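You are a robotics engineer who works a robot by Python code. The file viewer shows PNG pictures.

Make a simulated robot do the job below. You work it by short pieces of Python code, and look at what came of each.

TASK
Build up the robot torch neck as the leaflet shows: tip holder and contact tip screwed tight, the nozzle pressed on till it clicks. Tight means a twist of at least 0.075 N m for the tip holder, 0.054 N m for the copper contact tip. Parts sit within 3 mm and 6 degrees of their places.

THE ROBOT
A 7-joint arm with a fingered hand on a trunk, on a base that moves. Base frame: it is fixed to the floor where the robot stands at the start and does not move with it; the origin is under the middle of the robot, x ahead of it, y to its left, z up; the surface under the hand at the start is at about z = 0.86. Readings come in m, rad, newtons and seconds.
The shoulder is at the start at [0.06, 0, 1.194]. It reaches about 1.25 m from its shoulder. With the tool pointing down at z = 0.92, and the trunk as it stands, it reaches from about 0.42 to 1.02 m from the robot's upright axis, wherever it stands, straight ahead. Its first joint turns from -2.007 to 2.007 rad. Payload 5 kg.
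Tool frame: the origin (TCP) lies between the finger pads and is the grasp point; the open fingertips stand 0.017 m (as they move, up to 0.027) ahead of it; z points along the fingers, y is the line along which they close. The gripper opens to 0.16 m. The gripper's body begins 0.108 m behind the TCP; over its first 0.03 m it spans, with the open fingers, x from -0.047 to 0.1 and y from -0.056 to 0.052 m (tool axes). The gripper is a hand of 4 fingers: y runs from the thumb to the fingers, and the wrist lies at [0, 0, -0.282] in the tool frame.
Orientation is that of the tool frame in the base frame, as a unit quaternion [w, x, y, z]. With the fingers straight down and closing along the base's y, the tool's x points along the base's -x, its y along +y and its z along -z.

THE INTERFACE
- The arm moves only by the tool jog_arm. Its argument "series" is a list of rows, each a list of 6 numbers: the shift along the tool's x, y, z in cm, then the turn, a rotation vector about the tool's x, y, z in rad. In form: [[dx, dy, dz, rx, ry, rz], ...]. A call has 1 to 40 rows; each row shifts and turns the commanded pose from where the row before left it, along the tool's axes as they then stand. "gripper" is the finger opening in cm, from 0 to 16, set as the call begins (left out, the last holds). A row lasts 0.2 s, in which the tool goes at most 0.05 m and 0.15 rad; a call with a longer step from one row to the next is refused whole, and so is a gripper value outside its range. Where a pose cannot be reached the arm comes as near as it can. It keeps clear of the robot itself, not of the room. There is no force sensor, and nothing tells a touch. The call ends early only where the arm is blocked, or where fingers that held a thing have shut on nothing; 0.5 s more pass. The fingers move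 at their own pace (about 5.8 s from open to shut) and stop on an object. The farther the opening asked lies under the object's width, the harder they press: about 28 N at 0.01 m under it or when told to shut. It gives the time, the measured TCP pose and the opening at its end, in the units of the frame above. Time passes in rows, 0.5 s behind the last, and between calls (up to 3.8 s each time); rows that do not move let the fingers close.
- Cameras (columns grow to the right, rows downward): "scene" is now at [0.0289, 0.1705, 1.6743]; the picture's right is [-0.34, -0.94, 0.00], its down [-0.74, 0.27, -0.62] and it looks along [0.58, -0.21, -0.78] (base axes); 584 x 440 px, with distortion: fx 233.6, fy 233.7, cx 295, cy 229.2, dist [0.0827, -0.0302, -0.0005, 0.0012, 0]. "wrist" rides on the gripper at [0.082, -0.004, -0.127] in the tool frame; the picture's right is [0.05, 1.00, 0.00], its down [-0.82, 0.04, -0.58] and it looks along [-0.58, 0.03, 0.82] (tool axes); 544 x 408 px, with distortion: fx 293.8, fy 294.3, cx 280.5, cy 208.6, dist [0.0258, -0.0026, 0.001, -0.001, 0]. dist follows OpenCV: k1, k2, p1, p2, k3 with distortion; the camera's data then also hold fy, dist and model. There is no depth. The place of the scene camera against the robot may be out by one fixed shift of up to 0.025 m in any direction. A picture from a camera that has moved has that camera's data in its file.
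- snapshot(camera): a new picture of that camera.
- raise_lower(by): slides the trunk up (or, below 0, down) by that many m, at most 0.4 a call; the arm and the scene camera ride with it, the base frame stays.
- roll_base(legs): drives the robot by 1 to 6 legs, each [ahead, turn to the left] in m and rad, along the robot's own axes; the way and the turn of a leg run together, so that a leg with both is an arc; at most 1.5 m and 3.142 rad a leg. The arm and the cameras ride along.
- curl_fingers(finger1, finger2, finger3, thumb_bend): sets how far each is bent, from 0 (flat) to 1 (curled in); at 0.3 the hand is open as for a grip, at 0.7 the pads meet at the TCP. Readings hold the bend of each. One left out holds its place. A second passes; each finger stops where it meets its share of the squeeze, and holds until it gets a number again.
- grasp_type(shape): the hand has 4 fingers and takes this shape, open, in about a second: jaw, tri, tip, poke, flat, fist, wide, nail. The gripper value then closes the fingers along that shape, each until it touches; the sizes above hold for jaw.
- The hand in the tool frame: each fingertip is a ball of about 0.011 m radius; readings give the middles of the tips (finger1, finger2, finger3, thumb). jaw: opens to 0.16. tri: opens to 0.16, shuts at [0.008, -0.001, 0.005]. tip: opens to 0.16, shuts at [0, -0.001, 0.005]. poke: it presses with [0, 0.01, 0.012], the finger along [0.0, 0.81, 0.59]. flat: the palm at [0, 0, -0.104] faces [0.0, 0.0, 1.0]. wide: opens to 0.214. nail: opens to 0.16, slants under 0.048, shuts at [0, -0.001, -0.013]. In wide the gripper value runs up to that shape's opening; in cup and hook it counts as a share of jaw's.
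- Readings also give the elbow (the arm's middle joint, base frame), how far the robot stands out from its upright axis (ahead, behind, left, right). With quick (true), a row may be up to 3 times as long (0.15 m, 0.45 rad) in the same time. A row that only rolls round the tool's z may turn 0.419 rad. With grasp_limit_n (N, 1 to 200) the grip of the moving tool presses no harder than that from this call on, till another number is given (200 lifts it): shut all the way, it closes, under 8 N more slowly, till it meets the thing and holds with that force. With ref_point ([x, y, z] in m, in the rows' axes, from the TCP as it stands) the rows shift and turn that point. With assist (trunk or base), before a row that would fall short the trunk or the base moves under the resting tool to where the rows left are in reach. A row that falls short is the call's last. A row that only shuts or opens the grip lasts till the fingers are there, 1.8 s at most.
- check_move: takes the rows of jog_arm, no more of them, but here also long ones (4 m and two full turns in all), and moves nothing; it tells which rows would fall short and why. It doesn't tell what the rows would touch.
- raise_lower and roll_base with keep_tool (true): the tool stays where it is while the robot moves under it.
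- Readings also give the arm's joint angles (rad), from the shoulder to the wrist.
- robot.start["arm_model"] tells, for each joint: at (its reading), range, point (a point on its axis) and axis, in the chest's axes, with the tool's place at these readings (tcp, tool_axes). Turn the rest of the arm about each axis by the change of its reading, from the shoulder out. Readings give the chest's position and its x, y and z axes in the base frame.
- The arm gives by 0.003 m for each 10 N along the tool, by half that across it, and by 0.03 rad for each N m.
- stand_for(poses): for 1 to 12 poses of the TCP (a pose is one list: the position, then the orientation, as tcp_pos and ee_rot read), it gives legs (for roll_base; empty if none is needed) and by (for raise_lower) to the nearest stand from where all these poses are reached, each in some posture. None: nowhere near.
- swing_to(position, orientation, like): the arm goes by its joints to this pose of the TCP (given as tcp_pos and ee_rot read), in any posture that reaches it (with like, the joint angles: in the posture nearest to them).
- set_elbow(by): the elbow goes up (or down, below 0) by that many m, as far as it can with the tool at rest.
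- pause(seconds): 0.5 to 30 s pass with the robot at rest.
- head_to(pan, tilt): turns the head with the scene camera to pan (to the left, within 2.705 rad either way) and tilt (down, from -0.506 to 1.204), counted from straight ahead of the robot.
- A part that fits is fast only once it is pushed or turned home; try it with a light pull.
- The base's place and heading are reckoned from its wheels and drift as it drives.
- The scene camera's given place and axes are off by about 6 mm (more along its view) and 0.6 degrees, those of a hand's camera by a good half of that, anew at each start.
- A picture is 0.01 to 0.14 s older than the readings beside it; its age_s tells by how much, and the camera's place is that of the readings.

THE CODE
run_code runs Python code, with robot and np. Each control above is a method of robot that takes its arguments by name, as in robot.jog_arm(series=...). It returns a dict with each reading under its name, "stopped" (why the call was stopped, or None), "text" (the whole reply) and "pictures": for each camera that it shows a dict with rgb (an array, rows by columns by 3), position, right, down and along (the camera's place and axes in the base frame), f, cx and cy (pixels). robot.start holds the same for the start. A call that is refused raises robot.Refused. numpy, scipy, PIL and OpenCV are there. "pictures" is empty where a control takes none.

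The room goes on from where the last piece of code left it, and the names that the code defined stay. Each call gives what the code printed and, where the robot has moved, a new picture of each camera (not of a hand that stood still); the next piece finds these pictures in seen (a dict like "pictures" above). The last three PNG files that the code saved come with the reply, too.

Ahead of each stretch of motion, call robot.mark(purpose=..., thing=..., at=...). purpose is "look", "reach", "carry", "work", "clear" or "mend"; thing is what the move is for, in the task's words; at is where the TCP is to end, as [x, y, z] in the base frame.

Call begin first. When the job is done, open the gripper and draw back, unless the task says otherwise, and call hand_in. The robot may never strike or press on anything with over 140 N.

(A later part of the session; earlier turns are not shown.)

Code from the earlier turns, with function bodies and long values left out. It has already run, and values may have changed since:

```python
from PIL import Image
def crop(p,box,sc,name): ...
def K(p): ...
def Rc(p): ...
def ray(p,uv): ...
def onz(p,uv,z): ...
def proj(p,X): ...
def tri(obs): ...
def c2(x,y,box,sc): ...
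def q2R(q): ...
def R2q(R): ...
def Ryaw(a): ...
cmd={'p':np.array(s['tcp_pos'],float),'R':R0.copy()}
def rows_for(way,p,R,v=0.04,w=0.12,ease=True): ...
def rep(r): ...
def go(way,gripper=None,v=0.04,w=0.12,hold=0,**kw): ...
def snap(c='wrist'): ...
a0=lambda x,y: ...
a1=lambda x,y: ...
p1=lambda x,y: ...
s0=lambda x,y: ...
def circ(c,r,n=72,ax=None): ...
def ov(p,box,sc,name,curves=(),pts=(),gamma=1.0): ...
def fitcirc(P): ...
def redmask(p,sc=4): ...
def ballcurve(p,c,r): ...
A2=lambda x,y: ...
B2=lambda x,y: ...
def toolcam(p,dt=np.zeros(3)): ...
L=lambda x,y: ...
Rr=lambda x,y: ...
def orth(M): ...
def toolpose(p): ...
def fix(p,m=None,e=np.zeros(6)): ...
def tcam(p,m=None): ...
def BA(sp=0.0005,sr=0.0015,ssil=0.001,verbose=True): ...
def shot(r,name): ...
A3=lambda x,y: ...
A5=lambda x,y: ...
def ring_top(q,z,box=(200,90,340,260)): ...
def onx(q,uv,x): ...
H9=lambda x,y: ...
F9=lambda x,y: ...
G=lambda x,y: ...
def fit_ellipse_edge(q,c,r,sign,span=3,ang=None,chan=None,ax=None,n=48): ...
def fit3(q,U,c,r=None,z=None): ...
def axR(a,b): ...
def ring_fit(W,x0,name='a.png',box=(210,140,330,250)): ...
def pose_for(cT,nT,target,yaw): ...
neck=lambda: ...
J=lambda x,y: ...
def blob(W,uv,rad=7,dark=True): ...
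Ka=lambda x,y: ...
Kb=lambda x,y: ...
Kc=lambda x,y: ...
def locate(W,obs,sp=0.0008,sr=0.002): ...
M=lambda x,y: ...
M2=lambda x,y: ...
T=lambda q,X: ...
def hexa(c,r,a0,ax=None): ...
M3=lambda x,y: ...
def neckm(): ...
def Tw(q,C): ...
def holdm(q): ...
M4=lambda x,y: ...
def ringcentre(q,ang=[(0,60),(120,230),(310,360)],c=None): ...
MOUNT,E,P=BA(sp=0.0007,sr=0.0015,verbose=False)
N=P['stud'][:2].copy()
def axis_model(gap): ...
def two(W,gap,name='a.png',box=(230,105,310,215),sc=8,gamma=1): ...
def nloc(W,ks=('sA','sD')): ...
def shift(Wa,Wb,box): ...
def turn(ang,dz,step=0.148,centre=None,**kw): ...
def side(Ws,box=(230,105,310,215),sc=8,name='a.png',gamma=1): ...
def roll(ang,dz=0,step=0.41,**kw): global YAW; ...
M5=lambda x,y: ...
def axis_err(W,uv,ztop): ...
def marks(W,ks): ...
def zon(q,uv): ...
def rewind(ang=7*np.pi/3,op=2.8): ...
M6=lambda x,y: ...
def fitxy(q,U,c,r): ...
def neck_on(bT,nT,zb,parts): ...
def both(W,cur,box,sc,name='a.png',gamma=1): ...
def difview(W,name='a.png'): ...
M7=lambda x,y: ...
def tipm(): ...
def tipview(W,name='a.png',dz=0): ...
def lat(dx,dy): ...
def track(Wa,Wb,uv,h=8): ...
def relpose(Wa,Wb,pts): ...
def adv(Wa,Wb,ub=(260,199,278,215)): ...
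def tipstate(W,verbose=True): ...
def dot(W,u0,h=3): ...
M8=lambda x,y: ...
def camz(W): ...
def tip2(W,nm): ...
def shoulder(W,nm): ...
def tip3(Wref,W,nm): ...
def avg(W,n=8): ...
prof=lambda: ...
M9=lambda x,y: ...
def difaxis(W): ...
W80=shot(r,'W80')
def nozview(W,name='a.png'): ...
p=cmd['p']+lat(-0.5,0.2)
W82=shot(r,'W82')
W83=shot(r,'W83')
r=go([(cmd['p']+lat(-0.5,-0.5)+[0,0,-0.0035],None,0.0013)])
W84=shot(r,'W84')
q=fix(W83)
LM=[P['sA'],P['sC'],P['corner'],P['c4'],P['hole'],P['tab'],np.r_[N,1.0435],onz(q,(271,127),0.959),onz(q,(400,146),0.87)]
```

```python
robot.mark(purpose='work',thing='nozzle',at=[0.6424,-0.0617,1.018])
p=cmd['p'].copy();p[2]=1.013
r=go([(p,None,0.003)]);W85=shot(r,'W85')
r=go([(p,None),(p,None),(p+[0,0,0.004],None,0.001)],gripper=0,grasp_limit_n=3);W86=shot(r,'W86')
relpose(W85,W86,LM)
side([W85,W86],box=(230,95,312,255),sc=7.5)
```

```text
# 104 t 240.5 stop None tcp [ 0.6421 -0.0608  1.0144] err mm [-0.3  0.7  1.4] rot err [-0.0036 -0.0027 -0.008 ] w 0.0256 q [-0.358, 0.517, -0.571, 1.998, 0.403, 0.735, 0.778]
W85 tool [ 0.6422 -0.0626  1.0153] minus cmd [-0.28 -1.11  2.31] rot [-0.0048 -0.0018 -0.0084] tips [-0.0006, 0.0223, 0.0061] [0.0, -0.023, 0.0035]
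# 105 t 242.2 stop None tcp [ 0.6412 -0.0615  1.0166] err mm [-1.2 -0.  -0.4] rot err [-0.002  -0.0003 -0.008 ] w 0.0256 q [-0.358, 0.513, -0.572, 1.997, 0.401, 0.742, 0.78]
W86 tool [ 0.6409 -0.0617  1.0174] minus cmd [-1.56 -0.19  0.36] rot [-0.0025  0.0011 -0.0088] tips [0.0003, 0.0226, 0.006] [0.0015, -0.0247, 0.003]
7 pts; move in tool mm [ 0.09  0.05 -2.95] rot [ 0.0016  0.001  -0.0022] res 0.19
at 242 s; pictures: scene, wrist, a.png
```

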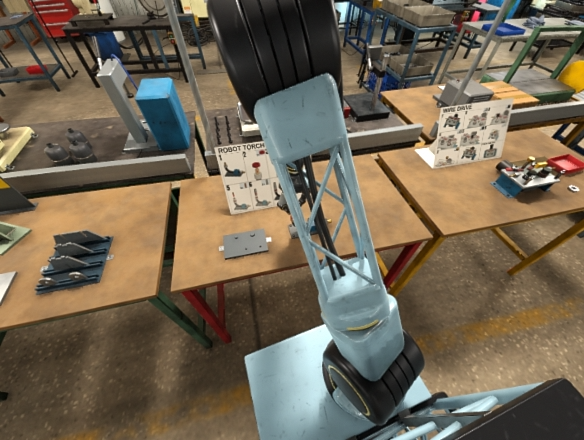

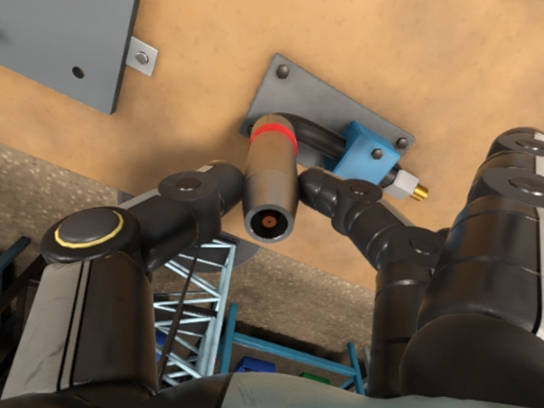

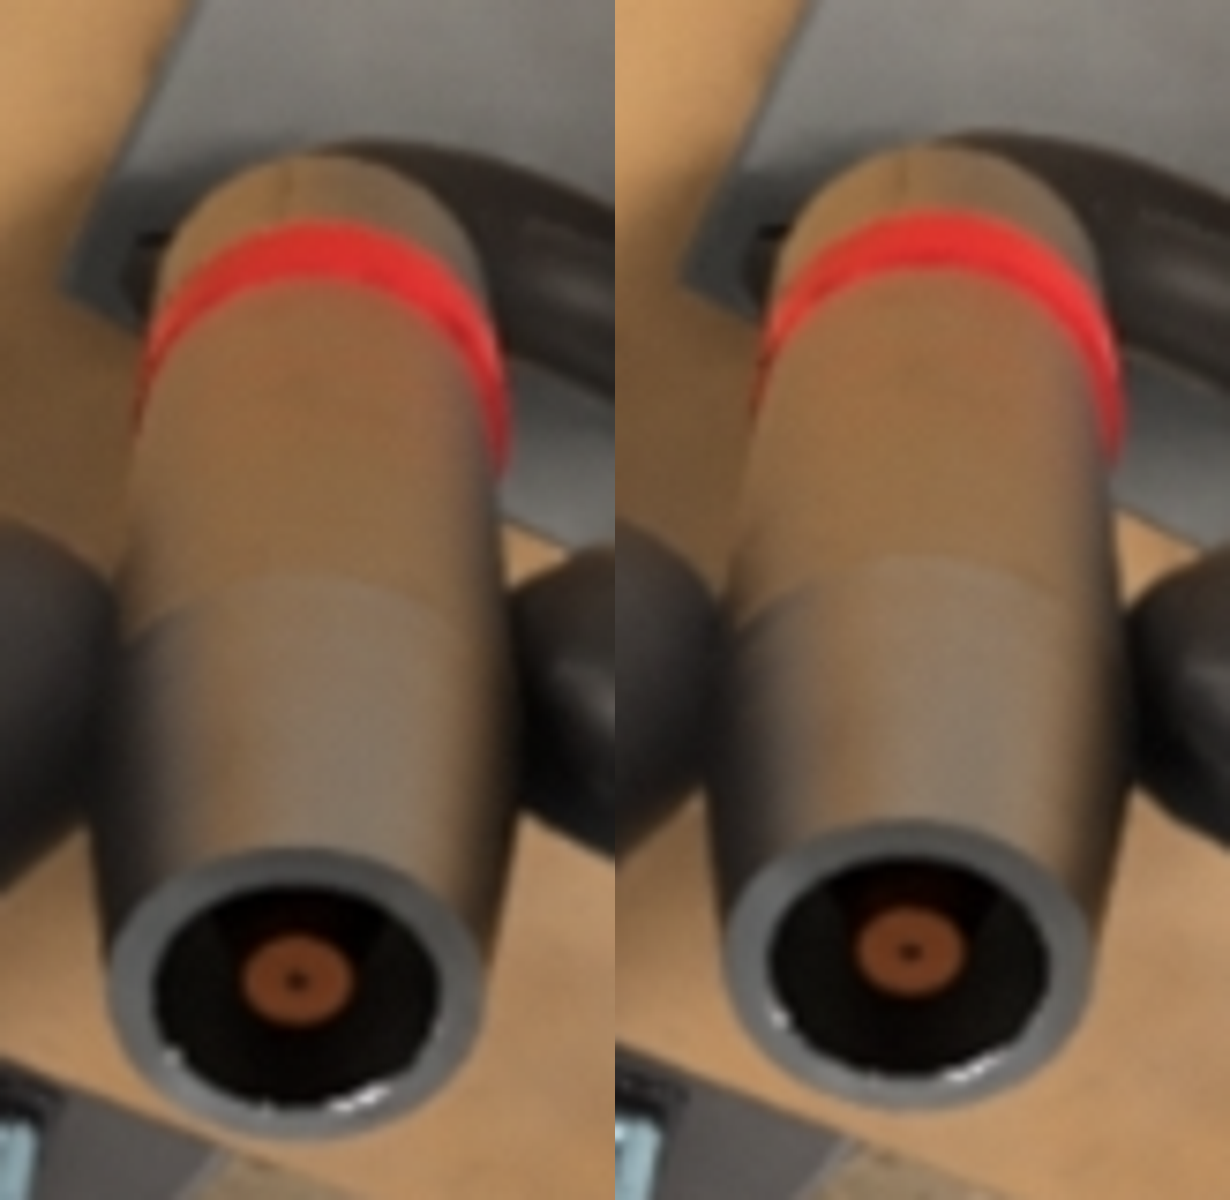

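```python
robot.mark(purpose='clear',thing='nozzle',at=[0.642,-0.062,1.15])
r=go([],gripper=5.5,hold=1)
r=go([(cmd['p']+[0,0,0.012],None,0.012),(cmd['p']+[0,0,0.12],None,0.028),(cmd['p']+[0,0,0.133],None,0.014)],gripper=9)
W87=avg(shot(r,'W87'));q=fix(W87,MOUNT,camz(W87))
i1=ov(q,(240,70,315,140),9,None,[circ([*N,1.0445],0.011),circ([*N,0.968],0.015),circ([*N,0.9591],0.016)]);i2=ov(q,(240,70,315,140),9,None)
Image.fromarray(np.hstack([i1,i2])).save('a.png')
crop(snap('scene'),(195,130,355,275),6,'b.png')
```

```text
# 106 t 244.0 stop None tcp [ 0.6422 -0.0605  1.0178] err mm [-0.2  1.   0.8] rot err [-0.002  -0.0003 -0.008 ] w 0.0537 q [-0.36, 0.513, -0.572, 1.995, 0.401, 0.744, 0.782]
# 107 t 245.7 stop None tcp [ 0.6424 -0.062   1.1501] err mm [-0.  -0.5  0.1] rot err [-0.002  -0.0003 -0.008 ] w 0.0906 q [-0.436, 0.344, -0.656, 1.895, 0.248, 0.981, 0.908]
W87 tool [ 0.6419 -0.0617  1.1496] minus cmd [-0.58 -0.25 -0.41] rot [-0.0011 -0.0006 -0.0096] tips [-0.0007, 0.0557, 0.0065] [-0.0003, -0.0582, 0.004]
at 246 s; pictures: scene, wrist, a.png, b.png
```

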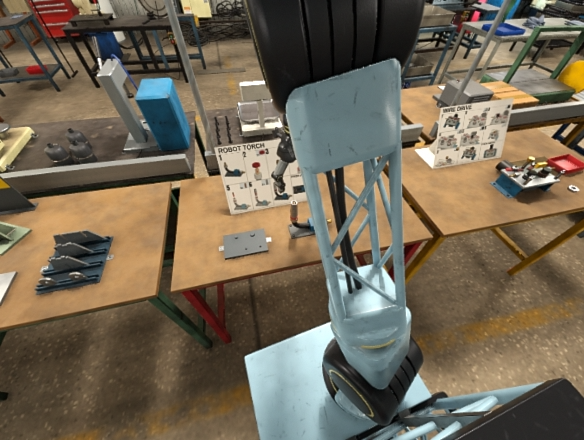

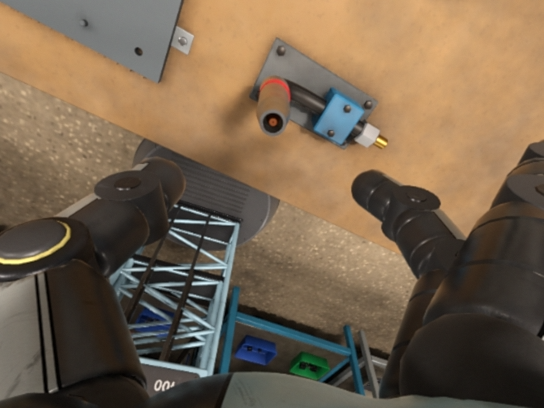

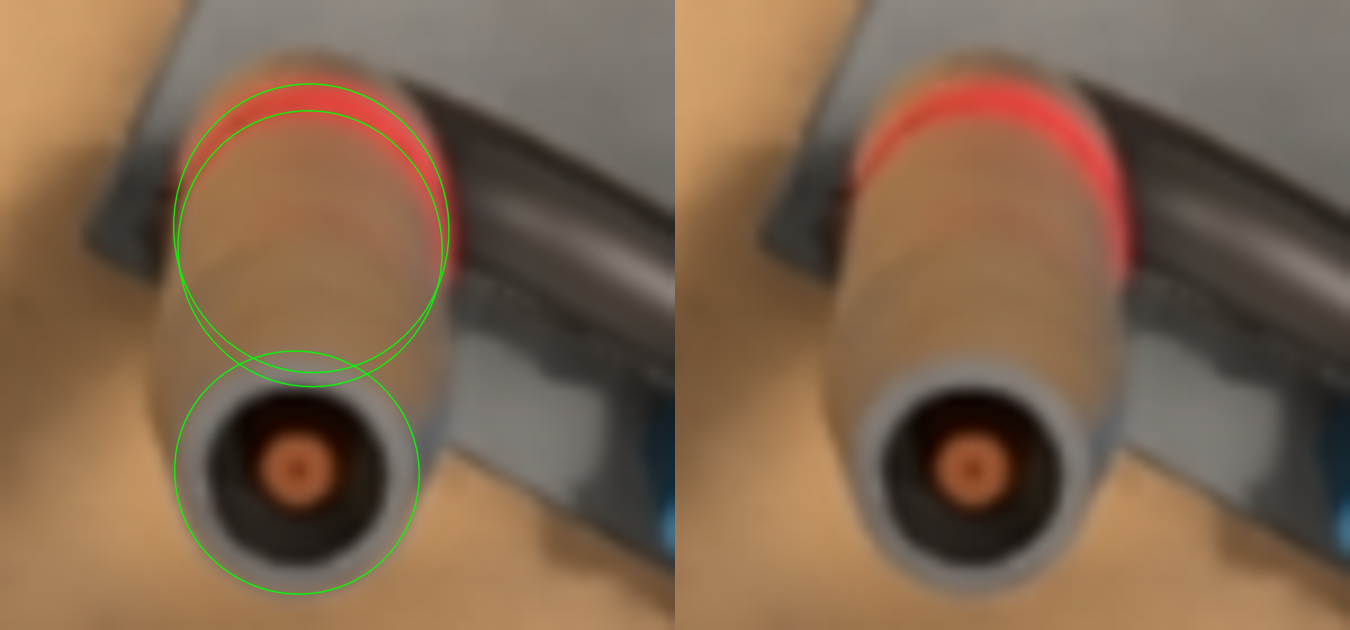

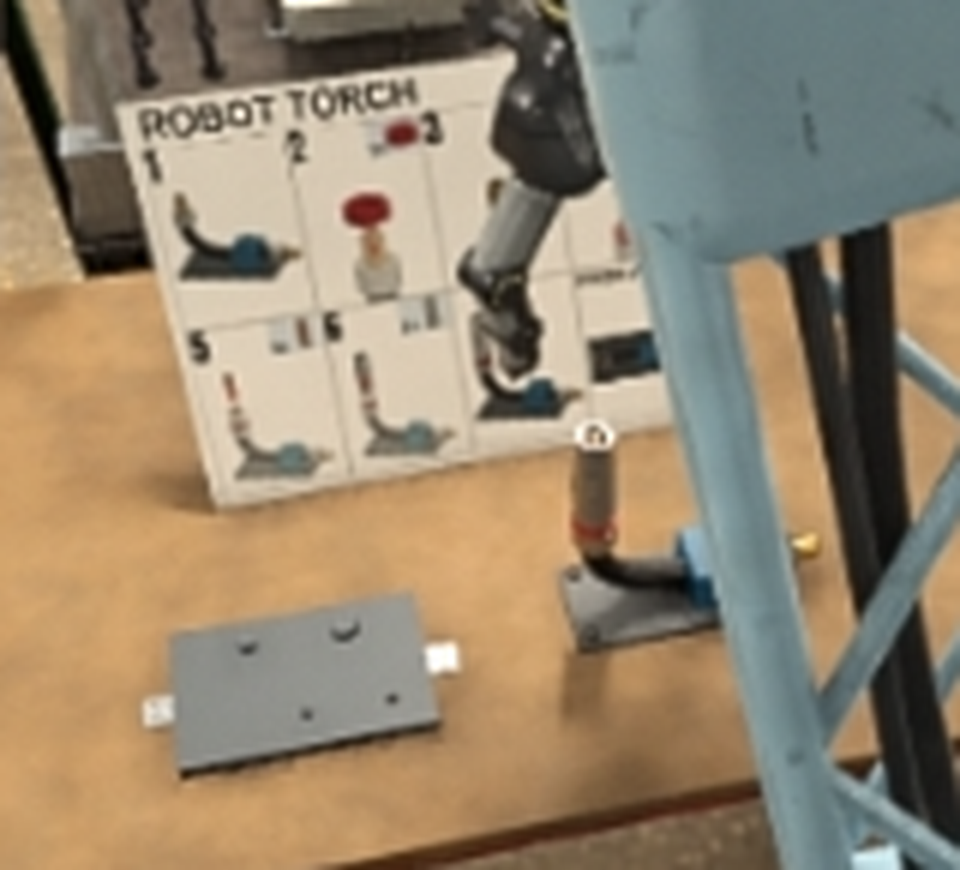

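Request:
hand_in()

```text
Handed in.
```

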